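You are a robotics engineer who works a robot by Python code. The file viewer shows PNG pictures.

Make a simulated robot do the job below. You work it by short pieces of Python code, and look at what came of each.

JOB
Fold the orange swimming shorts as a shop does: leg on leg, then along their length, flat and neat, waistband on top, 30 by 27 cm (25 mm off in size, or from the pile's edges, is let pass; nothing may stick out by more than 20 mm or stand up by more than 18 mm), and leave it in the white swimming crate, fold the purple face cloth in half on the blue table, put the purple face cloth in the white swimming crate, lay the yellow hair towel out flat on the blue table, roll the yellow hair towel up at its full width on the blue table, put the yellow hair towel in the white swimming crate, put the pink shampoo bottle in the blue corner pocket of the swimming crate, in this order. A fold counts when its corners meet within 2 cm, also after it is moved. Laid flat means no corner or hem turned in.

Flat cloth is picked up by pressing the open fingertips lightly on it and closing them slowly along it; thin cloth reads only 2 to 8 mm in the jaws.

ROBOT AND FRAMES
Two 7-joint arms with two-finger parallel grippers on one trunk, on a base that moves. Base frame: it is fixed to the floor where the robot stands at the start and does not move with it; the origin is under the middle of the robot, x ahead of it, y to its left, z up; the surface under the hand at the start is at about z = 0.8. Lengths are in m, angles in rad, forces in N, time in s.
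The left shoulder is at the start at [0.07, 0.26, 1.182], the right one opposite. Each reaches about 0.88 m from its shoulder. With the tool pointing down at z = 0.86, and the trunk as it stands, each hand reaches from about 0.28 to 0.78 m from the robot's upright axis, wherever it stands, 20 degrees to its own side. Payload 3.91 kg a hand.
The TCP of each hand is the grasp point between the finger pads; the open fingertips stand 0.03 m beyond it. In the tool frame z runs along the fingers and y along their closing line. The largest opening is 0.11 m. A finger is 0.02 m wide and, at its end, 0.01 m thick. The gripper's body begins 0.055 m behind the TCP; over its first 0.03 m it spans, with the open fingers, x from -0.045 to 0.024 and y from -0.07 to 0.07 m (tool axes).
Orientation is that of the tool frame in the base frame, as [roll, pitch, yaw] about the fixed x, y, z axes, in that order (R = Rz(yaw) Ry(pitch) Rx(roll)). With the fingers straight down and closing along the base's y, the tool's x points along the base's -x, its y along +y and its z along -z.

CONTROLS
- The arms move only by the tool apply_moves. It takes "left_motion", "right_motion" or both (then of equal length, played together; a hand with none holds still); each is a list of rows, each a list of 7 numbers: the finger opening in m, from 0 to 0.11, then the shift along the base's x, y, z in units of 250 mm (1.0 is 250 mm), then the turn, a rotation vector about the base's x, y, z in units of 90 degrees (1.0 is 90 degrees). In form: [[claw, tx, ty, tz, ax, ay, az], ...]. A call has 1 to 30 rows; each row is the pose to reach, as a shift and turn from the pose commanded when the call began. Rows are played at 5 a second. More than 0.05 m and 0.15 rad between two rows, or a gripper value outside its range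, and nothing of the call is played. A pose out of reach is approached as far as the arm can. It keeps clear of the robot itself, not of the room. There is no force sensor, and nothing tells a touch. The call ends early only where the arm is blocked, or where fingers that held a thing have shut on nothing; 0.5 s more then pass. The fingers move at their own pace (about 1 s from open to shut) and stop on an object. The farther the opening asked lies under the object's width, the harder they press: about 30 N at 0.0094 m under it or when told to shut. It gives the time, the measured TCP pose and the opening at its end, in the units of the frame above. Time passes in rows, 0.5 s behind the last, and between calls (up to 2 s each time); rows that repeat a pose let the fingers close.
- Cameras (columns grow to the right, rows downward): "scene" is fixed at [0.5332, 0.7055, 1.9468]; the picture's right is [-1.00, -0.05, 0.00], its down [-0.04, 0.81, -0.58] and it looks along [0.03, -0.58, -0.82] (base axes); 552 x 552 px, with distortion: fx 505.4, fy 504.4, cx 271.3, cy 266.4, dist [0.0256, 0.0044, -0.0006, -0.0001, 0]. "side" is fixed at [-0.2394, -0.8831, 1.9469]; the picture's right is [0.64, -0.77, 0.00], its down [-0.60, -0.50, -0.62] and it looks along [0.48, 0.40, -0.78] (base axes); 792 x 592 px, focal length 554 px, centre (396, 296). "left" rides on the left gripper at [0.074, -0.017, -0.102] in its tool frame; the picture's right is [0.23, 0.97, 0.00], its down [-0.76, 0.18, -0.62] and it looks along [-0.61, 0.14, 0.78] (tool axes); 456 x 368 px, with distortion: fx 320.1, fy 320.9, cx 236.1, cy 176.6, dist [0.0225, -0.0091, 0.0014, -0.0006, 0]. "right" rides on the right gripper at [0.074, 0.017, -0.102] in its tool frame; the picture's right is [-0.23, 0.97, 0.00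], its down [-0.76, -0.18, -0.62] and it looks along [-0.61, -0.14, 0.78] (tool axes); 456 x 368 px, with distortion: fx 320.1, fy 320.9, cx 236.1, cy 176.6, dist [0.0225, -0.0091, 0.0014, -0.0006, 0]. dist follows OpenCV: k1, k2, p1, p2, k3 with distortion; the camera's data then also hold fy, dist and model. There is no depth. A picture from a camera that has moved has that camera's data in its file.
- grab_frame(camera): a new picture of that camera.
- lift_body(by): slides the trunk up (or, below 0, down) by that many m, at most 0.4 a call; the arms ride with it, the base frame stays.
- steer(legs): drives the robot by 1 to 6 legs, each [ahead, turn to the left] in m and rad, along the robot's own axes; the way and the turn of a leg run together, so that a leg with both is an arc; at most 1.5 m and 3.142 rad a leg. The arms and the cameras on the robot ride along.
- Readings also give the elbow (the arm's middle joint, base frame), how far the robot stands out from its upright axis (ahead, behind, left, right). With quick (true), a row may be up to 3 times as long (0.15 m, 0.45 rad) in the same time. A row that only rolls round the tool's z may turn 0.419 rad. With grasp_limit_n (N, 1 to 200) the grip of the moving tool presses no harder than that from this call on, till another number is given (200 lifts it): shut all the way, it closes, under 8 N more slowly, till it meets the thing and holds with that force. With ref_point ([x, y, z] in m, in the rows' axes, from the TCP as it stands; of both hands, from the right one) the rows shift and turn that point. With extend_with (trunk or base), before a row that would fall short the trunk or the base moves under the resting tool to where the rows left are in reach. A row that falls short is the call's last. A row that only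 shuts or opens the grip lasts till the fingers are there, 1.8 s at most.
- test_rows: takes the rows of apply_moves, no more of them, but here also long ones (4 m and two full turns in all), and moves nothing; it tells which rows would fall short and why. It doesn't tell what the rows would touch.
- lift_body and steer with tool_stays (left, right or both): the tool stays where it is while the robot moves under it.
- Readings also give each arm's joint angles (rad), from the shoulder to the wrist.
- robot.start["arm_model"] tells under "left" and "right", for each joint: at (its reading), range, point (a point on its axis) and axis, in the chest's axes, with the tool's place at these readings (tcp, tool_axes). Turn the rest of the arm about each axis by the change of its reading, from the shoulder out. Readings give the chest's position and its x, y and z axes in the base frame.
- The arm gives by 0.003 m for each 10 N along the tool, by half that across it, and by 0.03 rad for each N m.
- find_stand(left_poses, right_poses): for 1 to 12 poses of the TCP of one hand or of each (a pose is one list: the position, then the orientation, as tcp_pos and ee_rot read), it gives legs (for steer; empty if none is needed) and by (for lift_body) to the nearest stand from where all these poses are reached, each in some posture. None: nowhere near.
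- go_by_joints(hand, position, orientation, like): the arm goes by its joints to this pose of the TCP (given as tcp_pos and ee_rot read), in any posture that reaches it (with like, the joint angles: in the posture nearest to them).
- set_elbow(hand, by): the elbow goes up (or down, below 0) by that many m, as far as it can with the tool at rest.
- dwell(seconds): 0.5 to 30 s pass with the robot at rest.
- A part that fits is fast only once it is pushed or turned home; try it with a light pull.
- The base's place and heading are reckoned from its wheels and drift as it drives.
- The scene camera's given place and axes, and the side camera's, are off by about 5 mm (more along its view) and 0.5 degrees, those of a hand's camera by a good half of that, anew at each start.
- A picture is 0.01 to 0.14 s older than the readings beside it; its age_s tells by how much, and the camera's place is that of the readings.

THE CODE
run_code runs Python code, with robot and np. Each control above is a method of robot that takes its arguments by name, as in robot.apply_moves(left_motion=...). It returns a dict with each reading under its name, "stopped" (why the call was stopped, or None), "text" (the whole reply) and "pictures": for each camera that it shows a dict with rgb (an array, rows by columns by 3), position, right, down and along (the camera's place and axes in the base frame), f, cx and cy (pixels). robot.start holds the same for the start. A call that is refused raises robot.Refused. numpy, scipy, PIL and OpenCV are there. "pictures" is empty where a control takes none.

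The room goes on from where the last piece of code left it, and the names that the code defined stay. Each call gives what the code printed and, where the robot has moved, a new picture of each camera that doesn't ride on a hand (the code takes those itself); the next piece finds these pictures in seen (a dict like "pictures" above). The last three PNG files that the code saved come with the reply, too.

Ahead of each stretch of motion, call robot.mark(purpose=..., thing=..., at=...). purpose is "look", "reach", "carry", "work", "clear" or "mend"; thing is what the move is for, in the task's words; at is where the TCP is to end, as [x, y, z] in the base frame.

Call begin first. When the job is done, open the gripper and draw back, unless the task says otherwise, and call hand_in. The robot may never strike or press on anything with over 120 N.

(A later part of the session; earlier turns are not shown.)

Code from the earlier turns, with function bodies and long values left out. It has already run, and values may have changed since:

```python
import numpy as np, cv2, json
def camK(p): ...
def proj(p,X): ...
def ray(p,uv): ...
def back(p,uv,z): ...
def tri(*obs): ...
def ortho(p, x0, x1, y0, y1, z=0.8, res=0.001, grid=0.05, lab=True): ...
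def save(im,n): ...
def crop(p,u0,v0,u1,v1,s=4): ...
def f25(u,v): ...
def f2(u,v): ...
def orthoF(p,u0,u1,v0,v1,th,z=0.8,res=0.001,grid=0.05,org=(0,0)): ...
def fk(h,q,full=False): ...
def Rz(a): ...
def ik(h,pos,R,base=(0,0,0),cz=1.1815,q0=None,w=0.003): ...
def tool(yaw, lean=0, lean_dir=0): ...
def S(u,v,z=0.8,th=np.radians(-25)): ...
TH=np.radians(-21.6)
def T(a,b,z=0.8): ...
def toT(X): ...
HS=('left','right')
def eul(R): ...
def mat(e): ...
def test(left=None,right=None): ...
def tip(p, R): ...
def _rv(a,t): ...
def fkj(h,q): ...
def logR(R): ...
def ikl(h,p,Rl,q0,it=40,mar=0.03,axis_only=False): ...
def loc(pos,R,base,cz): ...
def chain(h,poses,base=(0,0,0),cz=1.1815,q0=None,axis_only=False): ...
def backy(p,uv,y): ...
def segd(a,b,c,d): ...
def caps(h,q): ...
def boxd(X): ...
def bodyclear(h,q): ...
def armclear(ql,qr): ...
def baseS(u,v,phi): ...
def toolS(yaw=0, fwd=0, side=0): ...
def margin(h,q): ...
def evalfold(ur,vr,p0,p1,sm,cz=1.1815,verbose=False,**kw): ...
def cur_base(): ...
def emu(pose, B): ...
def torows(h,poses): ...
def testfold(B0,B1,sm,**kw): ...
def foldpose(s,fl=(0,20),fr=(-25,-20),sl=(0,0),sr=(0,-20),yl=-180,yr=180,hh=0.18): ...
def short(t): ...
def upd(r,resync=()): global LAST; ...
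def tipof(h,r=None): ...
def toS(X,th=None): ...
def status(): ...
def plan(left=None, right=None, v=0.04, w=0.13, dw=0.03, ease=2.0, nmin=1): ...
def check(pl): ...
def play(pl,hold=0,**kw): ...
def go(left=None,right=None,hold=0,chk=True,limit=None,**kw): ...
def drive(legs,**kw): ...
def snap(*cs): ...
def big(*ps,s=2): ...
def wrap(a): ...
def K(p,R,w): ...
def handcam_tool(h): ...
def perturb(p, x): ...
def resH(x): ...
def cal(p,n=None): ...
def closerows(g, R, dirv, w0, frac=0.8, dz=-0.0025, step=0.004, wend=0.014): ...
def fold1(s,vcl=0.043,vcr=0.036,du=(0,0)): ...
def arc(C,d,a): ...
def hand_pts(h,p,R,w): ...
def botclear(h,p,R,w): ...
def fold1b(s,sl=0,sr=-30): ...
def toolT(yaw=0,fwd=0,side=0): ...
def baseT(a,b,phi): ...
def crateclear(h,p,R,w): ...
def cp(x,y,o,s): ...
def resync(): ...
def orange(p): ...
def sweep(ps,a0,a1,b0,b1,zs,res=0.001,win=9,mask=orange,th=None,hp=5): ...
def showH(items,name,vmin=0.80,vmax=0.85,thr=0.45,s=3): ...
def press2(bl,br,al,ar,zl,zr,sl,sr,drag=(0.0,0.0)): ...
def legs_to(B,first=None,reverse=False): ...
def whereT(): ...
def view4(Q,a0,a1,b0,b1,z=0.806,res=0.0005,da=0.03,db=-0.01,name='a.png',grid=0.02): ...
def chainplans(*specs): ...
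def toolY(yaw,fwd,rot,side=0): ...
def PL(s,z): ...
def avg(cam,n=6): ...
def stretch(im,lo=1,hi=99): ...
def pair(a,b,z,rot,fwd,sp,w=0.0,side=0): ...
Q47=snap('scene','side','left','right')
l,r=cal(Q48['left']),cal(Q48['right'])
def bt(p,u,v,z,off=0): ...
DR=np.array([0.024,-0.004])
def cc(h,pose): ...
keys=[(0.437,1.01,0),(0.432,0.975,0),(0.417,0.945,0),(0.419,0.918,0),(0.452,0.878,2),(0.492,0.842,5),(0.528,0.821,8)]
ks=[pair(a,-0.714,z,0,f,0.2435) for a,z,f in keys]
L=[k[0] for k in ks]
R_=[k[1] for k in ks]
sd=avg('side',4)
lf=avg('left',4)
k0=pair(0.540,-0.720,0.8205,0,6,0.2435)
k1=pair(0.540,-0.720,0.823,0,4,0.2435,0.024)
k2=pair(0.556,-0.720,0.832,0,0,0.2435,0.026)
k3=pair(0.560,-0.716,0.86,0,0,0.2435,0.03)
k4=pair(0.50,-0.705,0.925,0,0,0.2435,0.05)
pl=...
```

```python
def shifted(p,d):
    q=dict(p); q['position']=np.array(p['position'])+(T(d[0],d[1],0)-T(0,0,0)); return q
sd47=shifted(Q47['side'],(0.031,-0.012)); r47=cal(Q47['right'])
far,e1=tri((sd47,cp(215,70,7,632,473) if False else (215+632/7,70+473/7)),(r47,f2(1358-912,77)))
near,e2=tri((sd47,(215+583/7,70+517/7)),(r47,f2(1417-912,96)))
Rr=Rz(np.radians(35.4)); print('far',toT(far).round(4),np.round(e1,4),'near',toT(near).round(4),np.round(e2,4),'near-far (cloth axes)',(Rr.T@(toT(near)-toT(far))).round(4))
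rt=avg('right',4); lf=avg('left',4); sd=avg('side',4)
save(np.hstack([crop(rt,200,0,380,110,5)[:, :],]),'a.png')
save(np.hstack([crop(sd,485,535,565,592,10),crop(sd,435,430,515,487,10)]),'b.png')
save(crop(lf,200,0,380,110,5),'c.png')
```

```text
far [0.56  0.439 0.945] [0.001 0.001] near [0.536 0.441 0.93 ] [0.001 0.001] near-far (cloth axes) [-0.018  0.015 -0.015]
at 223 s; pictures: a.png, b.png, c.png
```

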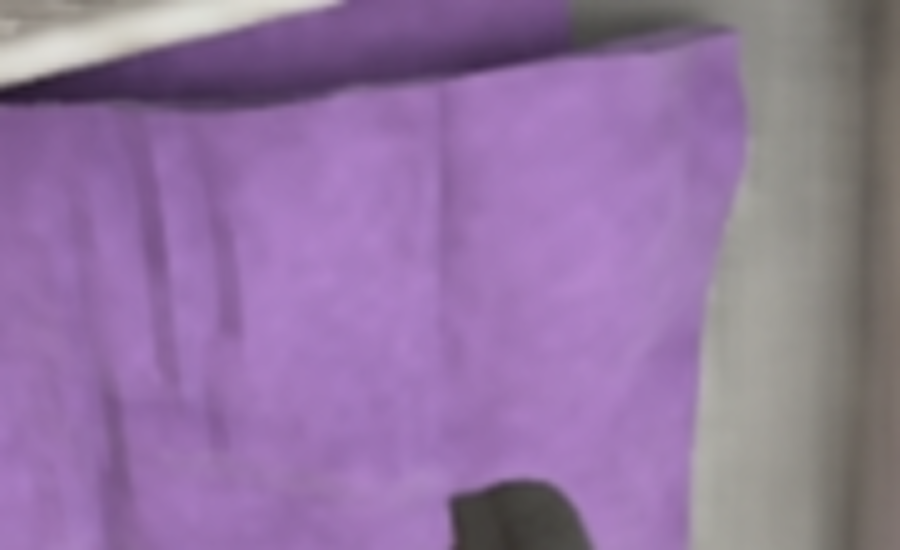

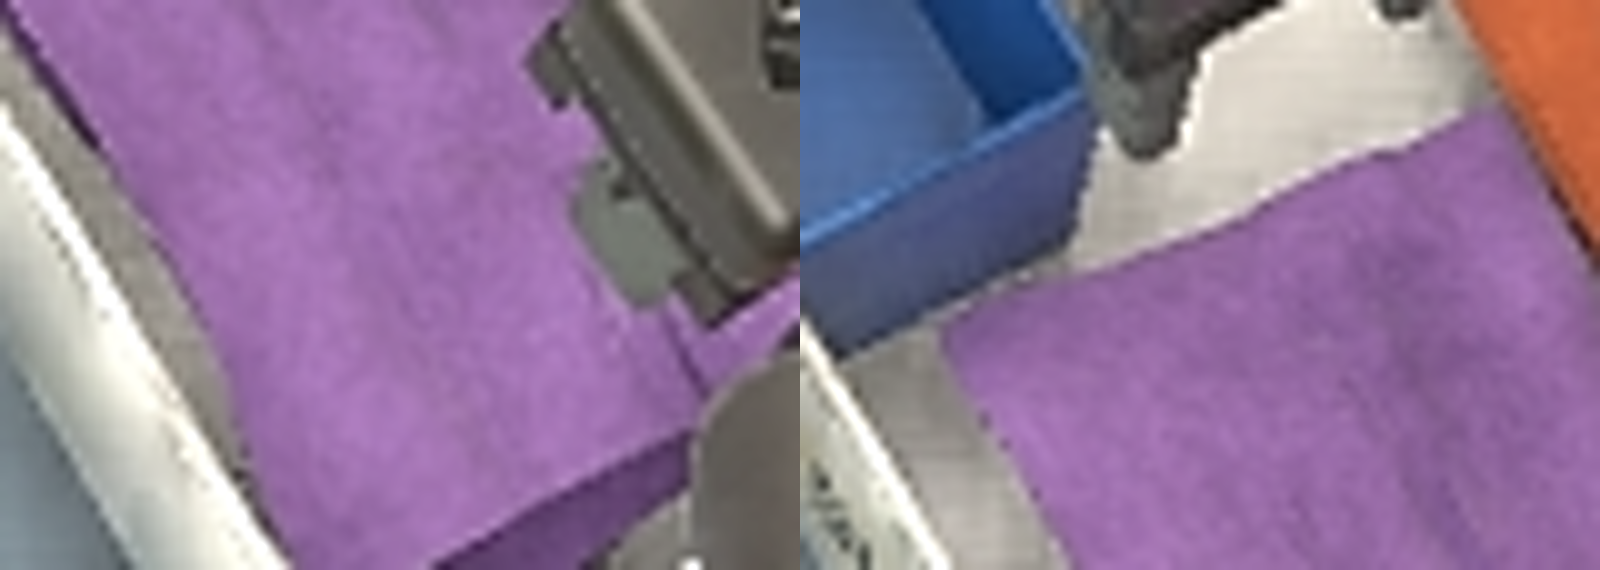

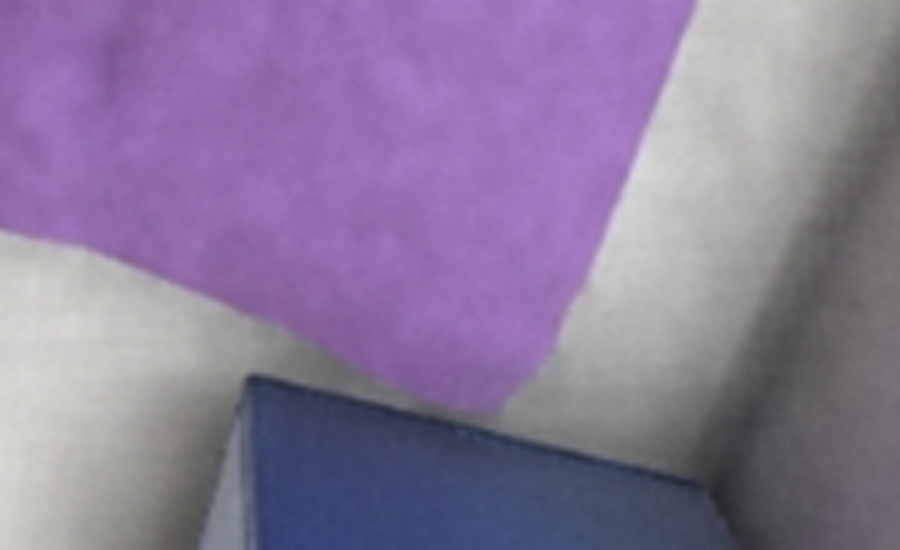

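```python
RL0=toolT(-270,0); RR0=toolT(90,0); w=0.062
gl=T(0.502,-0.599,0.8075); gr=T(0.493,-0.815,0.8075)
pl=chainplans(([K(gl+[0,0,0.03],RL0,w),K(gl,RL0,w)],[K(gr+[0,0,0.03],RR0,w),K(gr,RR0,w)],dict(v=0.02,ease=2)))
print([cc('left',p) for p in pl['left']],[cc('right',p) for p in pl['right']])
def ridge(g,R,w0,step=0.006,wend=0.02,dz=-0.0006):
    ws=list(np.arange(w0-step,wend-1e-6,-step))+[0.0,0.0]; x=R[:,0]*np.array([1,1,0]); x/=np.linalg.norm(x)
    return [K(np.array(g)+[0,0,dz]+x*0.0007*(-1)**i,R,ww) for i,ww in enumerate(ws)]
pl['left']+=ridge(gl,RL0,w); pl['right']+=ridge(gr,RR0,w)
if check(pl):
    robot.mark(purpose='mend',thing='purple face cloth',at=[float(x) for x in pl['right'][-1][0]])
    play(pl)
    Q51=snap('scene','side','left','right')
    save(big(Q51['left'],Q51['right']),'b.png')
```

```text
[0.044, 0.033, 0.023, 0.025, 0.025, 0.025, 0.019, 0.015] [0.052, 0.044, 0.038, 0.039, 0.033, 0.032, 0.023, 0.019]
17 rows: every row is in reach
t 227.7 stopped None base [-0.1564, -0.4735, -0.767] chest z 1.1824
  left tcp [0.2449, -0.7422, 0.8422] err mm [-1.1  0.2  5.3] rot err [-0.011 -0.003  0.004] w 0.01 q [1.709, 0.147, -2.075, 1.794, -1.066, 0.021, -1.131]
  right tcp [0.1577, -0.9385, 0.8425] err mm [-0.4  1.4  5.6] rot err [-0.003 -0.008  0.004] w 0.0103 q [1.707, 0.188, -2.121, 1.541, -1.045, 0.143, 0.963]
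at 228 s; pictures: scene, side, b.png
```

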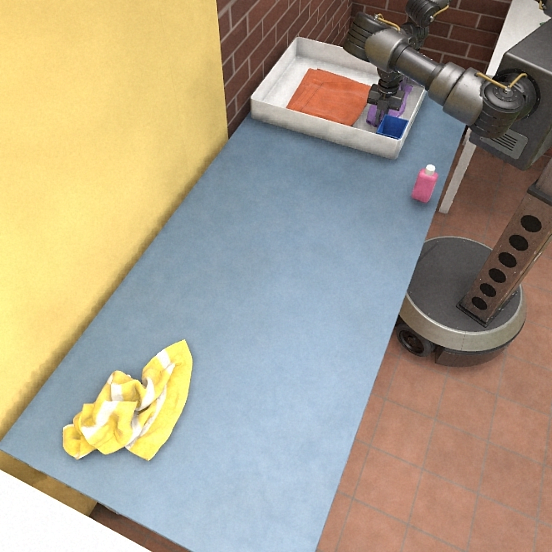

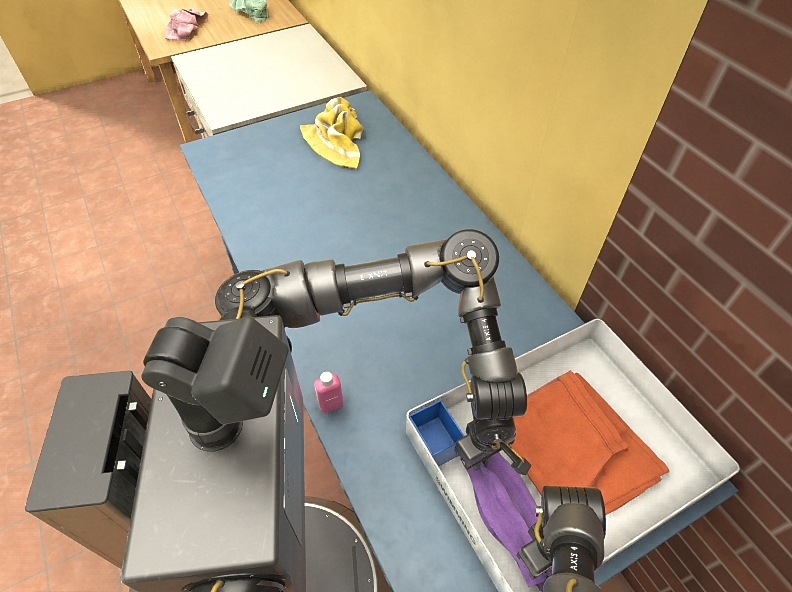

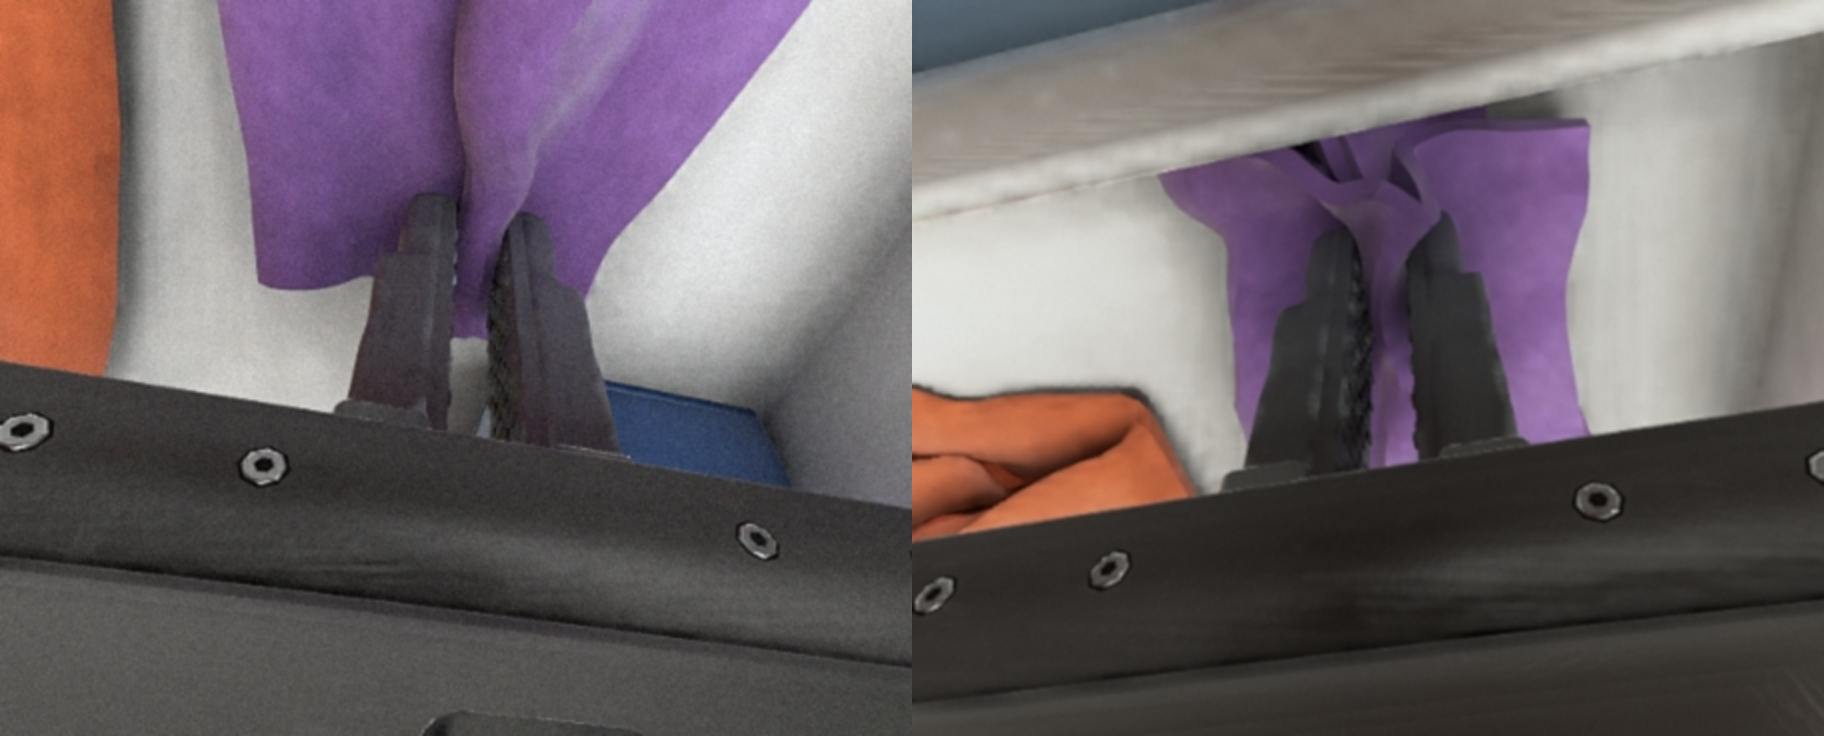

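```python
whereT()
sp=float(np.linalg.norm(gl-gr))
hd=-22.3; ctr=np.array([0.029,-0.498])+0.55*np.array([np.cos(np.radians(hd)),np.sin(np.radians(hd))])
L=[K(gl+[0,0,0.03],RL0,0.0),K(gl+[0,0,0.11],RL0,0.0)]; R_=[K(gr+[0,0,0.03],RR0,0.0),K(gr+[0,0,0.11],RR0,0.0)]
for f,z in ((0.5,0.96),(1,0.985)):
    c=np.array([0.4975,-0.707])*(1-f)+ctr*f; rot=(-2.4)*(1-f)+hd*f
    k=pair(c[0],c[1],z,rot,0,sp); L.append((k[0][0],toolY(-270,0,rot+2.4),0.0)); R_.append((k[1][0],toolY(90,0,rot+2.4),0.0))
robot.mark(purpose='mend',thing='purple face cloth',at=[float(x) for x in R_[-1][0]])
go(L,R_,v=0.025,w=0.09)
Q52=snap('scene','side','left','right')
save(big(Q52['left'],Q52['right']),'b.png'); save(crop(Q52['scene'],320,20,440,140,7),'c.png')
```

```text
base in table frame [ 0.029 -0.498] -22.3
11 rows: every row is in reach
t 230.4 stopped None base [-0.1564, -0.4735, -0.767] chest z 1.1818
  left tcp [0.3146, -0.778, 1.0157] err mm [-0.3 -0.8  0.7] rot err [ 0.    -0.003  0.   ] w 0.0096 q [2.047, 0.175, -2.046, 1.599, -1.175, 0.456, -1.698]
  right tcp [0.1648, -0.9332, 1.0153] err mm [-0.2 -0.2  0.3] rot err [ 0.001 -0.003 -0.002] w 0.01 q [2.03, 0.199, -2.012, 1.606, -1.208, 0.436, 1.347]
at 231 s; pictures: scene, side, b.png, c.png
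```

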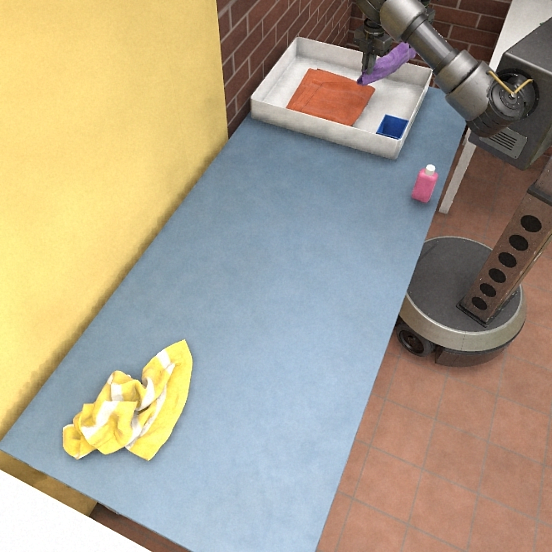

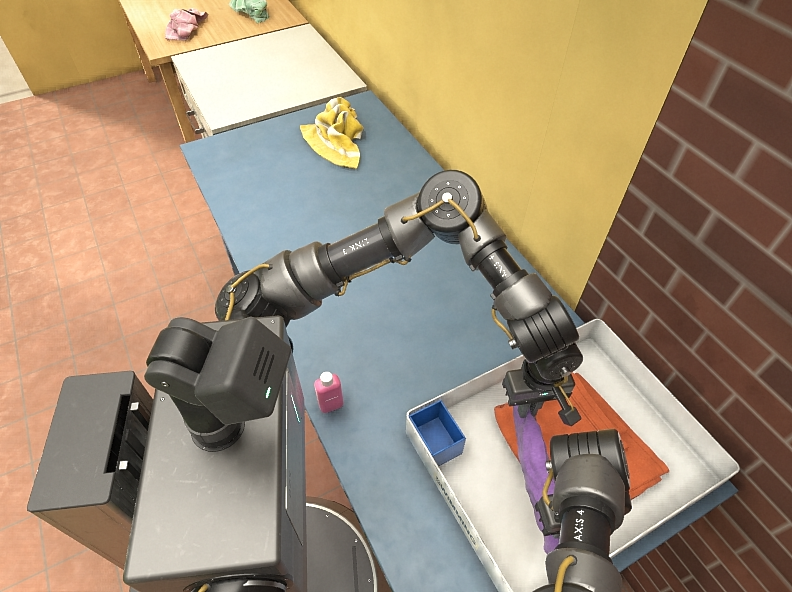

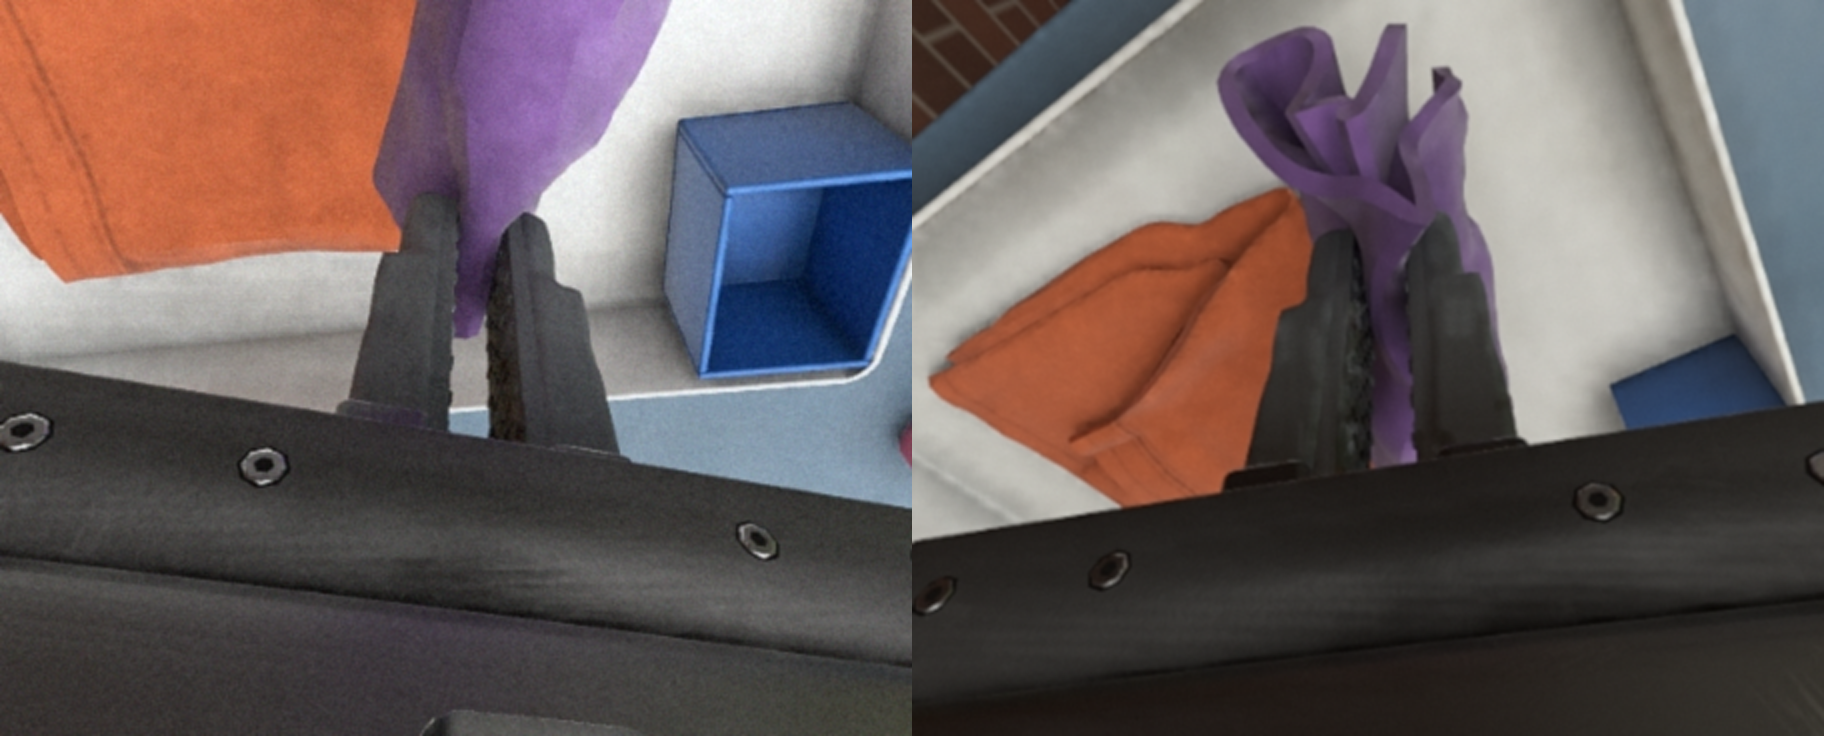

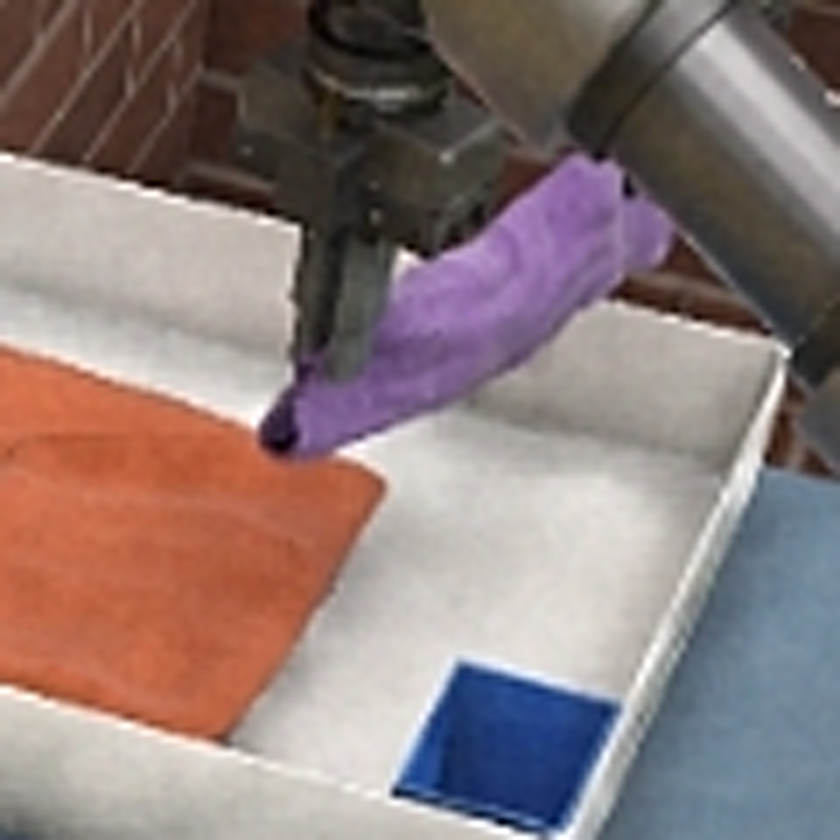

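```python
robot.mark(purpose='mend',thing='purple face cloth',at=[float(x) for x in T(0.55,-0.29,1.015)])
drive([[0,np.radians(55.5)]]); whereT()
def FR(x,y,z):
    C=cur_base(); return np.array([C[0],C[1],0])+Rz(C[2])@np.array([x,y,z])
def toFR(X):
    C=cur_base(); return (np.asarray(X)-[C[0],C[1],0])@Rz(C[2])
def toolR(yaw=0,fwd=0,side=0): return Rz(cur_base()[2]-TH)@toolT(yaw,fwd,side)
for h in HS: print(h,toFR(tipof(h)).round(4),toT(tipof(h)).round(3))
Q53=snap('scene','side','left','right')
save(big(Q53['left'],Q53['right']),'b.png'); save(np.hstack([crop(Q53['scene'],280,90,420,230,6),crop(Q53['side'],320,240,460,380,6)]),'c.png')
```

```text
t 234.4 stopped None base [-0.1539, -0.4728, 0.189] chest z 1.1819
  left tcp [0.3642, -0.2658, 1.0152] err mm [0. 0. 0.] rot err [0. 0. 0.] w 0.0076 q [2.046, 0.178, -2.044, 1.602, -1.173, 0.454, -1.695]
  right tcp [0.4055, -0.4784, 1.0151] err mm [0. 0. 0.] rot err [0. 0. 0.] w 0.01 q [2.028, 0.201, -2.011, 1.604, -1.21, 0.436, 1.344]
base in table frame [ 0.031 -0.496] 32.4
left [0.548 0.106 0.985] [ 0.437 -0.113  0.985]
right [ 0.548 -0.11   0.985] [ 0.553 -0.295  0.985]
at 234 s; pictures: scene, side, b.png, c.png
```

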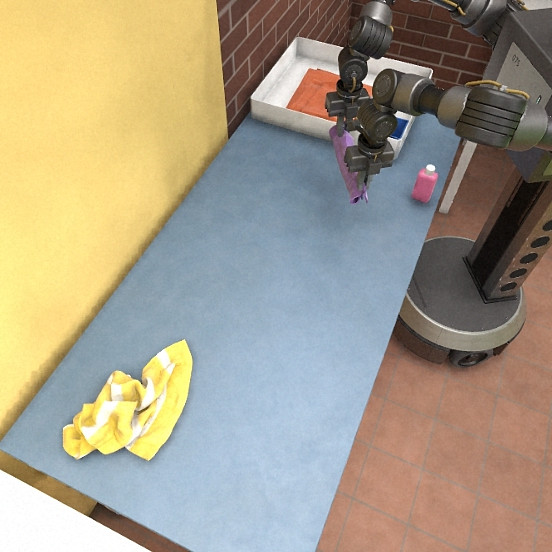

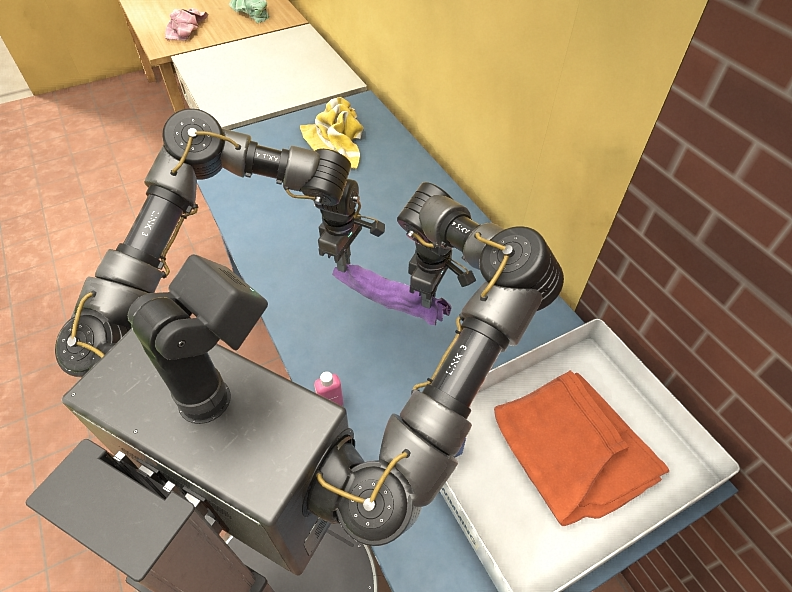

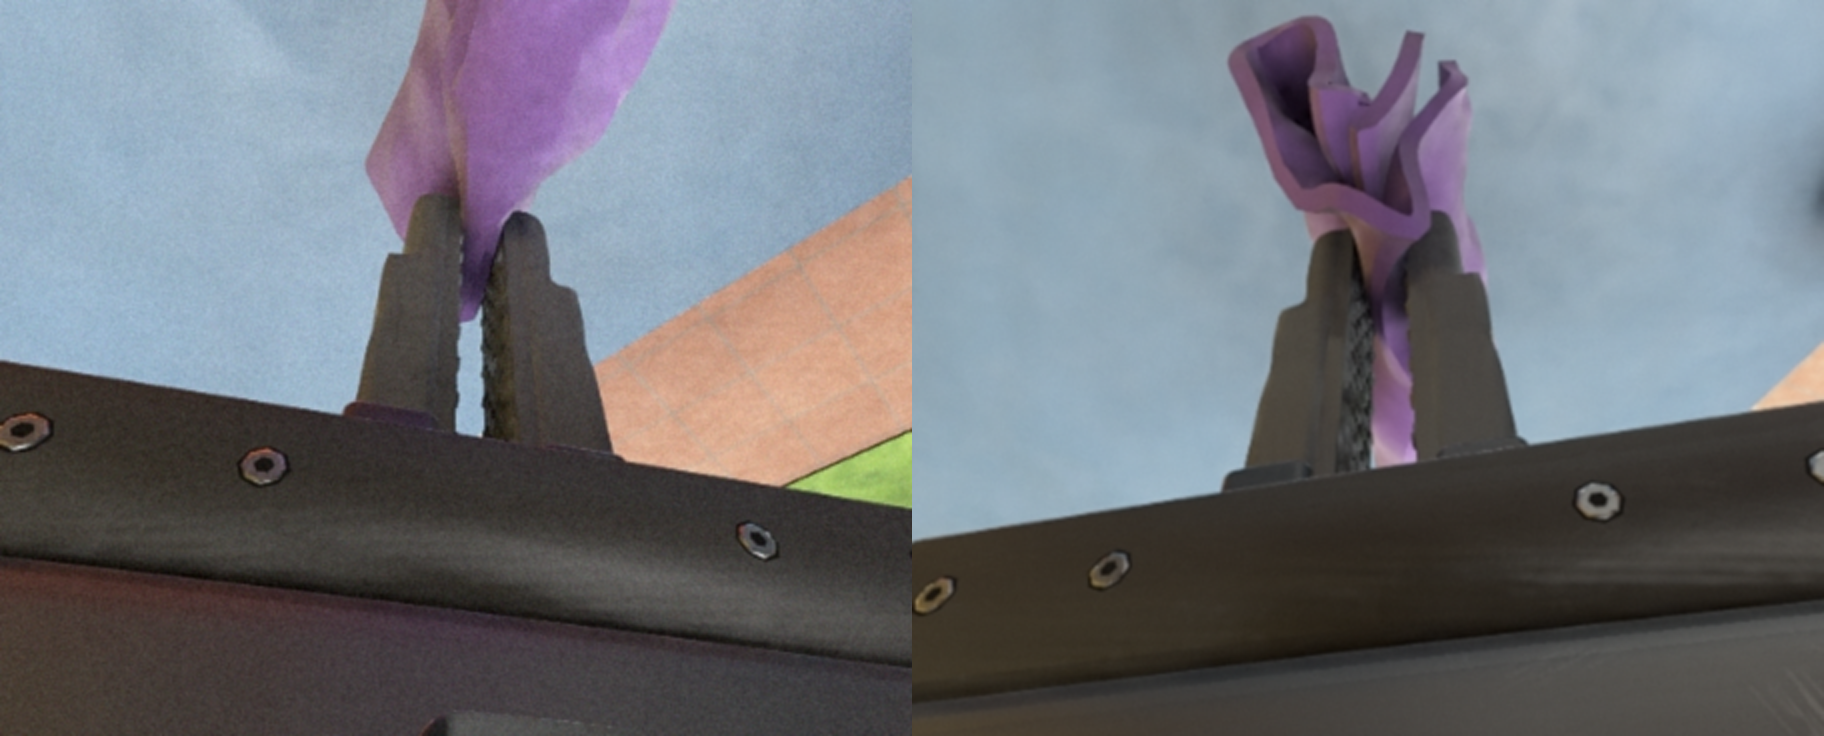

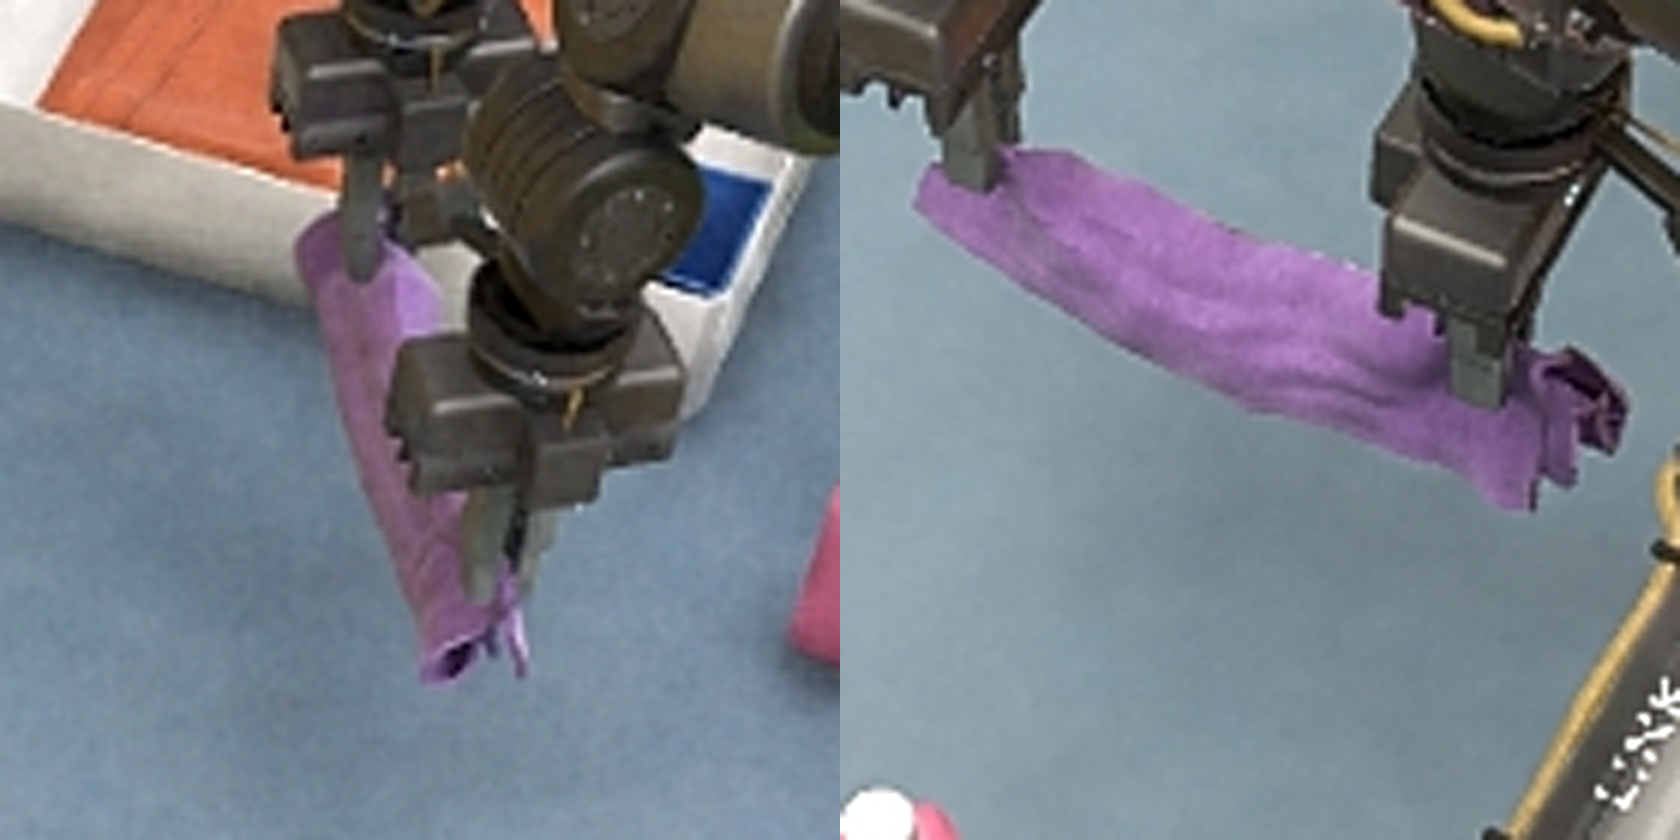

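```python
RLr=toolR(-270+2.4,0); RRr=toolR(90+2.4,0)
def both(x,z,w,yl=0.107,yr=-0.109,RL=None,RR=None): return [K(FR(x,yl,z),RLr if RL is None else RL,w)],[K(FR(x,yr,z),RRr if RR is None else RR,w)]
a1=both(0.552,0.862,0.0); a2=both(0.550,0.817,0.0); a3=both(0.550,0.8145,0.066); a4=both(0.53,0.875,0.066)
pl=chainplans((a1[0],a1[1],dict(v=0.03,ease=1.5)),(a2[0],a2[1],dict(v=0.011,ease=0.5)),(a3[0],a3[1],dict(v=0.01,dw=0.012,ease=0.5)),(a4[0],a4[1],dict(v=0.02,ease=1.5)))
if check(pl):
    robot.mark(purpose='mend',thing='purple face cloth',at=[float(x) for x in a2[1][0][0]])
    play(pl)
    Q54=snap('scene','side','left','right')
    def viewR(Q,x0,x1,y0,y1,z=0.806,res=0.0005,d=(0.024,-0.004),name='a.png',grid=0.02):
        C=cur_base(); o=[]
        for p in (shifted(Q['scene'],d),shifted(Q['side'],d),cal(Q['left']),cal(Q['right'])): o.append(orthoF(p,x0,x1,y0,y1,C[2],z,res,grid,org=C[:2]))
        save(np.vstack([np.hstack(o[:2]),np.hstack(o[2:])]),name)
    viewR(Q54,0.43,0.67,-0.2,0.2)
    save(big(Q54['left'],Q54['right']),'b.png')
```

```text
22 rows: every row is in reach
t 239.3 stopped None base [-0.1539, -0.4728, 0.189] chest z 1.1814
  left tcp [0.347, -0.2682, 0.9048] err mm [ 0.4 -0.1 -0.2] rot err [-0.     0.     0.001] w 0.0661 q [1.843, 0.185, -2.082, 1.663, -1.091, 0.225, -1.639]
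  right tcp [0.3865, -0.4799, 0.905] err mm [-0.6  0.4  0. ] rot err [-0.001 -0.006 -0.002] w 0.0655 q [1.836, 0.197, -2.066, 1.676, -1.107, 0.209, 1.428]
at 239 s; pictures: scene, side, a.png, b.png
```

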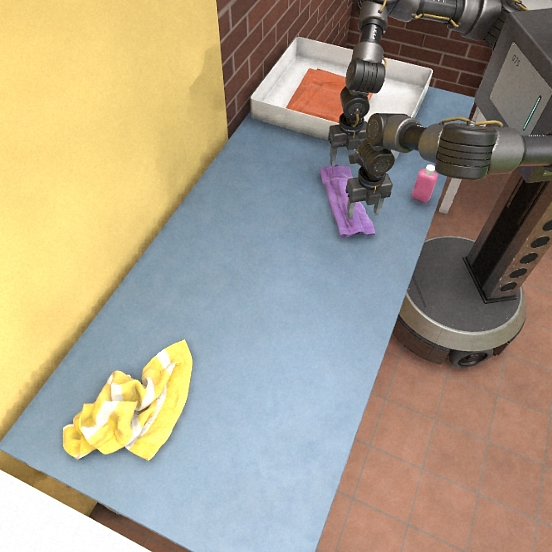

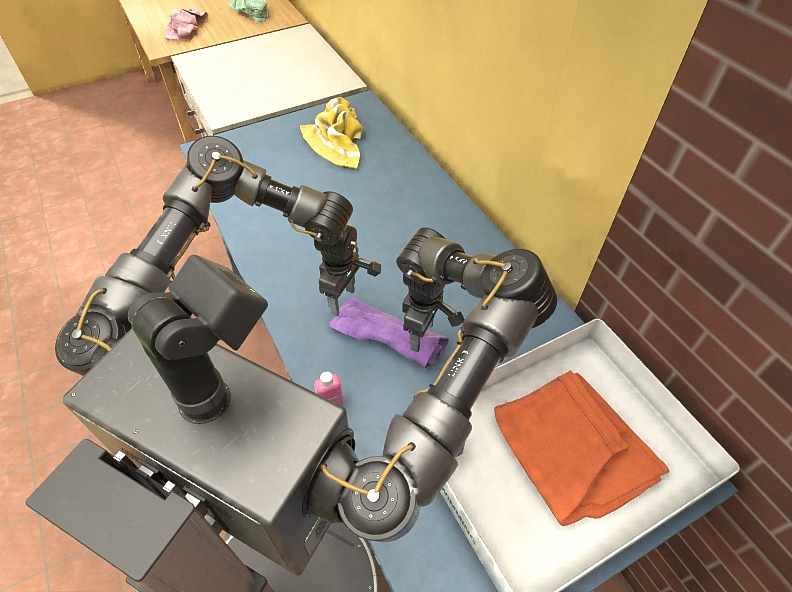

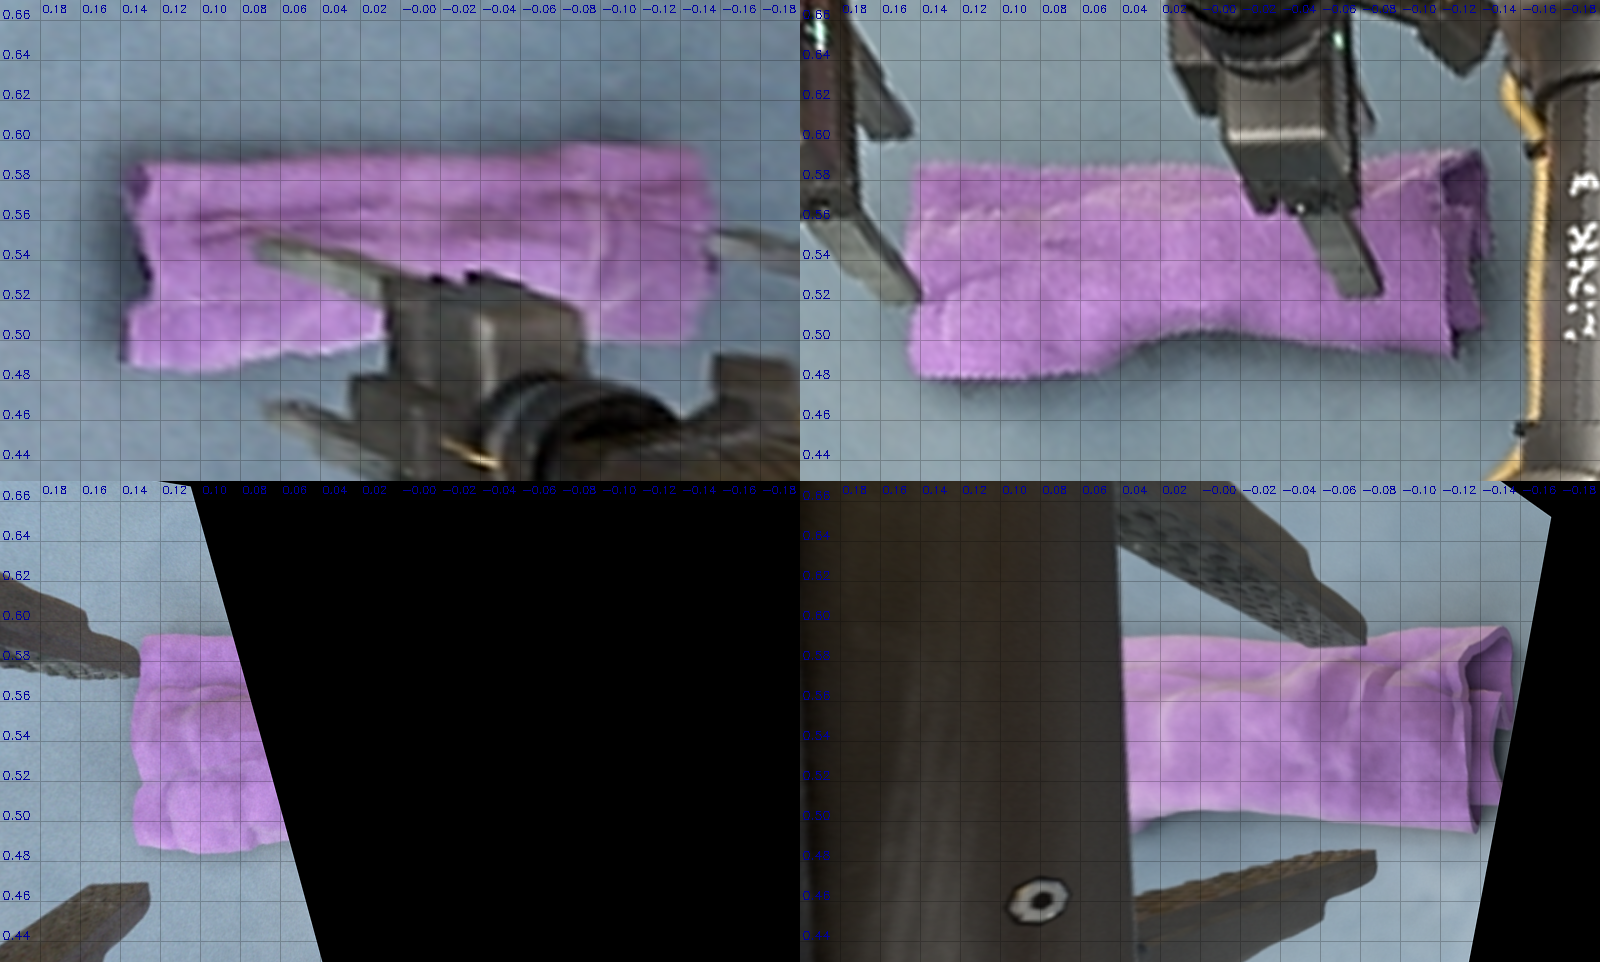

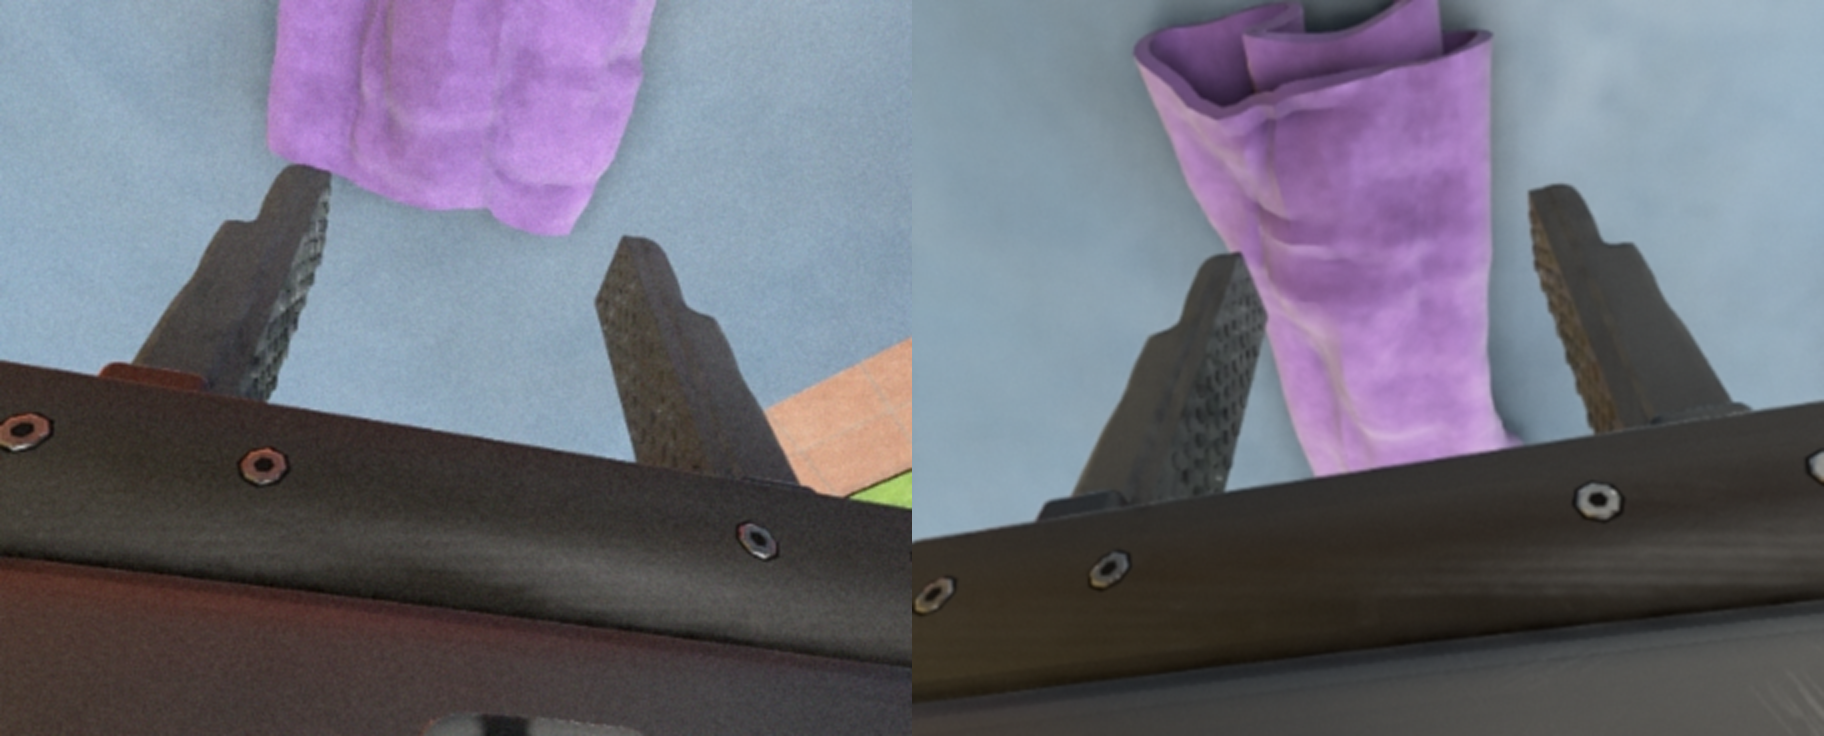

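```python
sd=avg('side',4); sc=avg('scene',4); rt=avg('right',3); lf=avg('left',3)
save(np.hstack([crop(sd,405,325,455,375,16),crop(sd,320,290,370,340,16)]),'a.png')
save(np.hstack([crop(sc,330,200,380,250,16),crop(sc,312,155,362,205,16)]),'b.png')
save(np.hstack([crop(rt,100,0,300,150,4),crop(lf,125,0,325,150,4)]),'c.png')
```

```text
at 239 s; pictures: a.png, b.png, c.png
```

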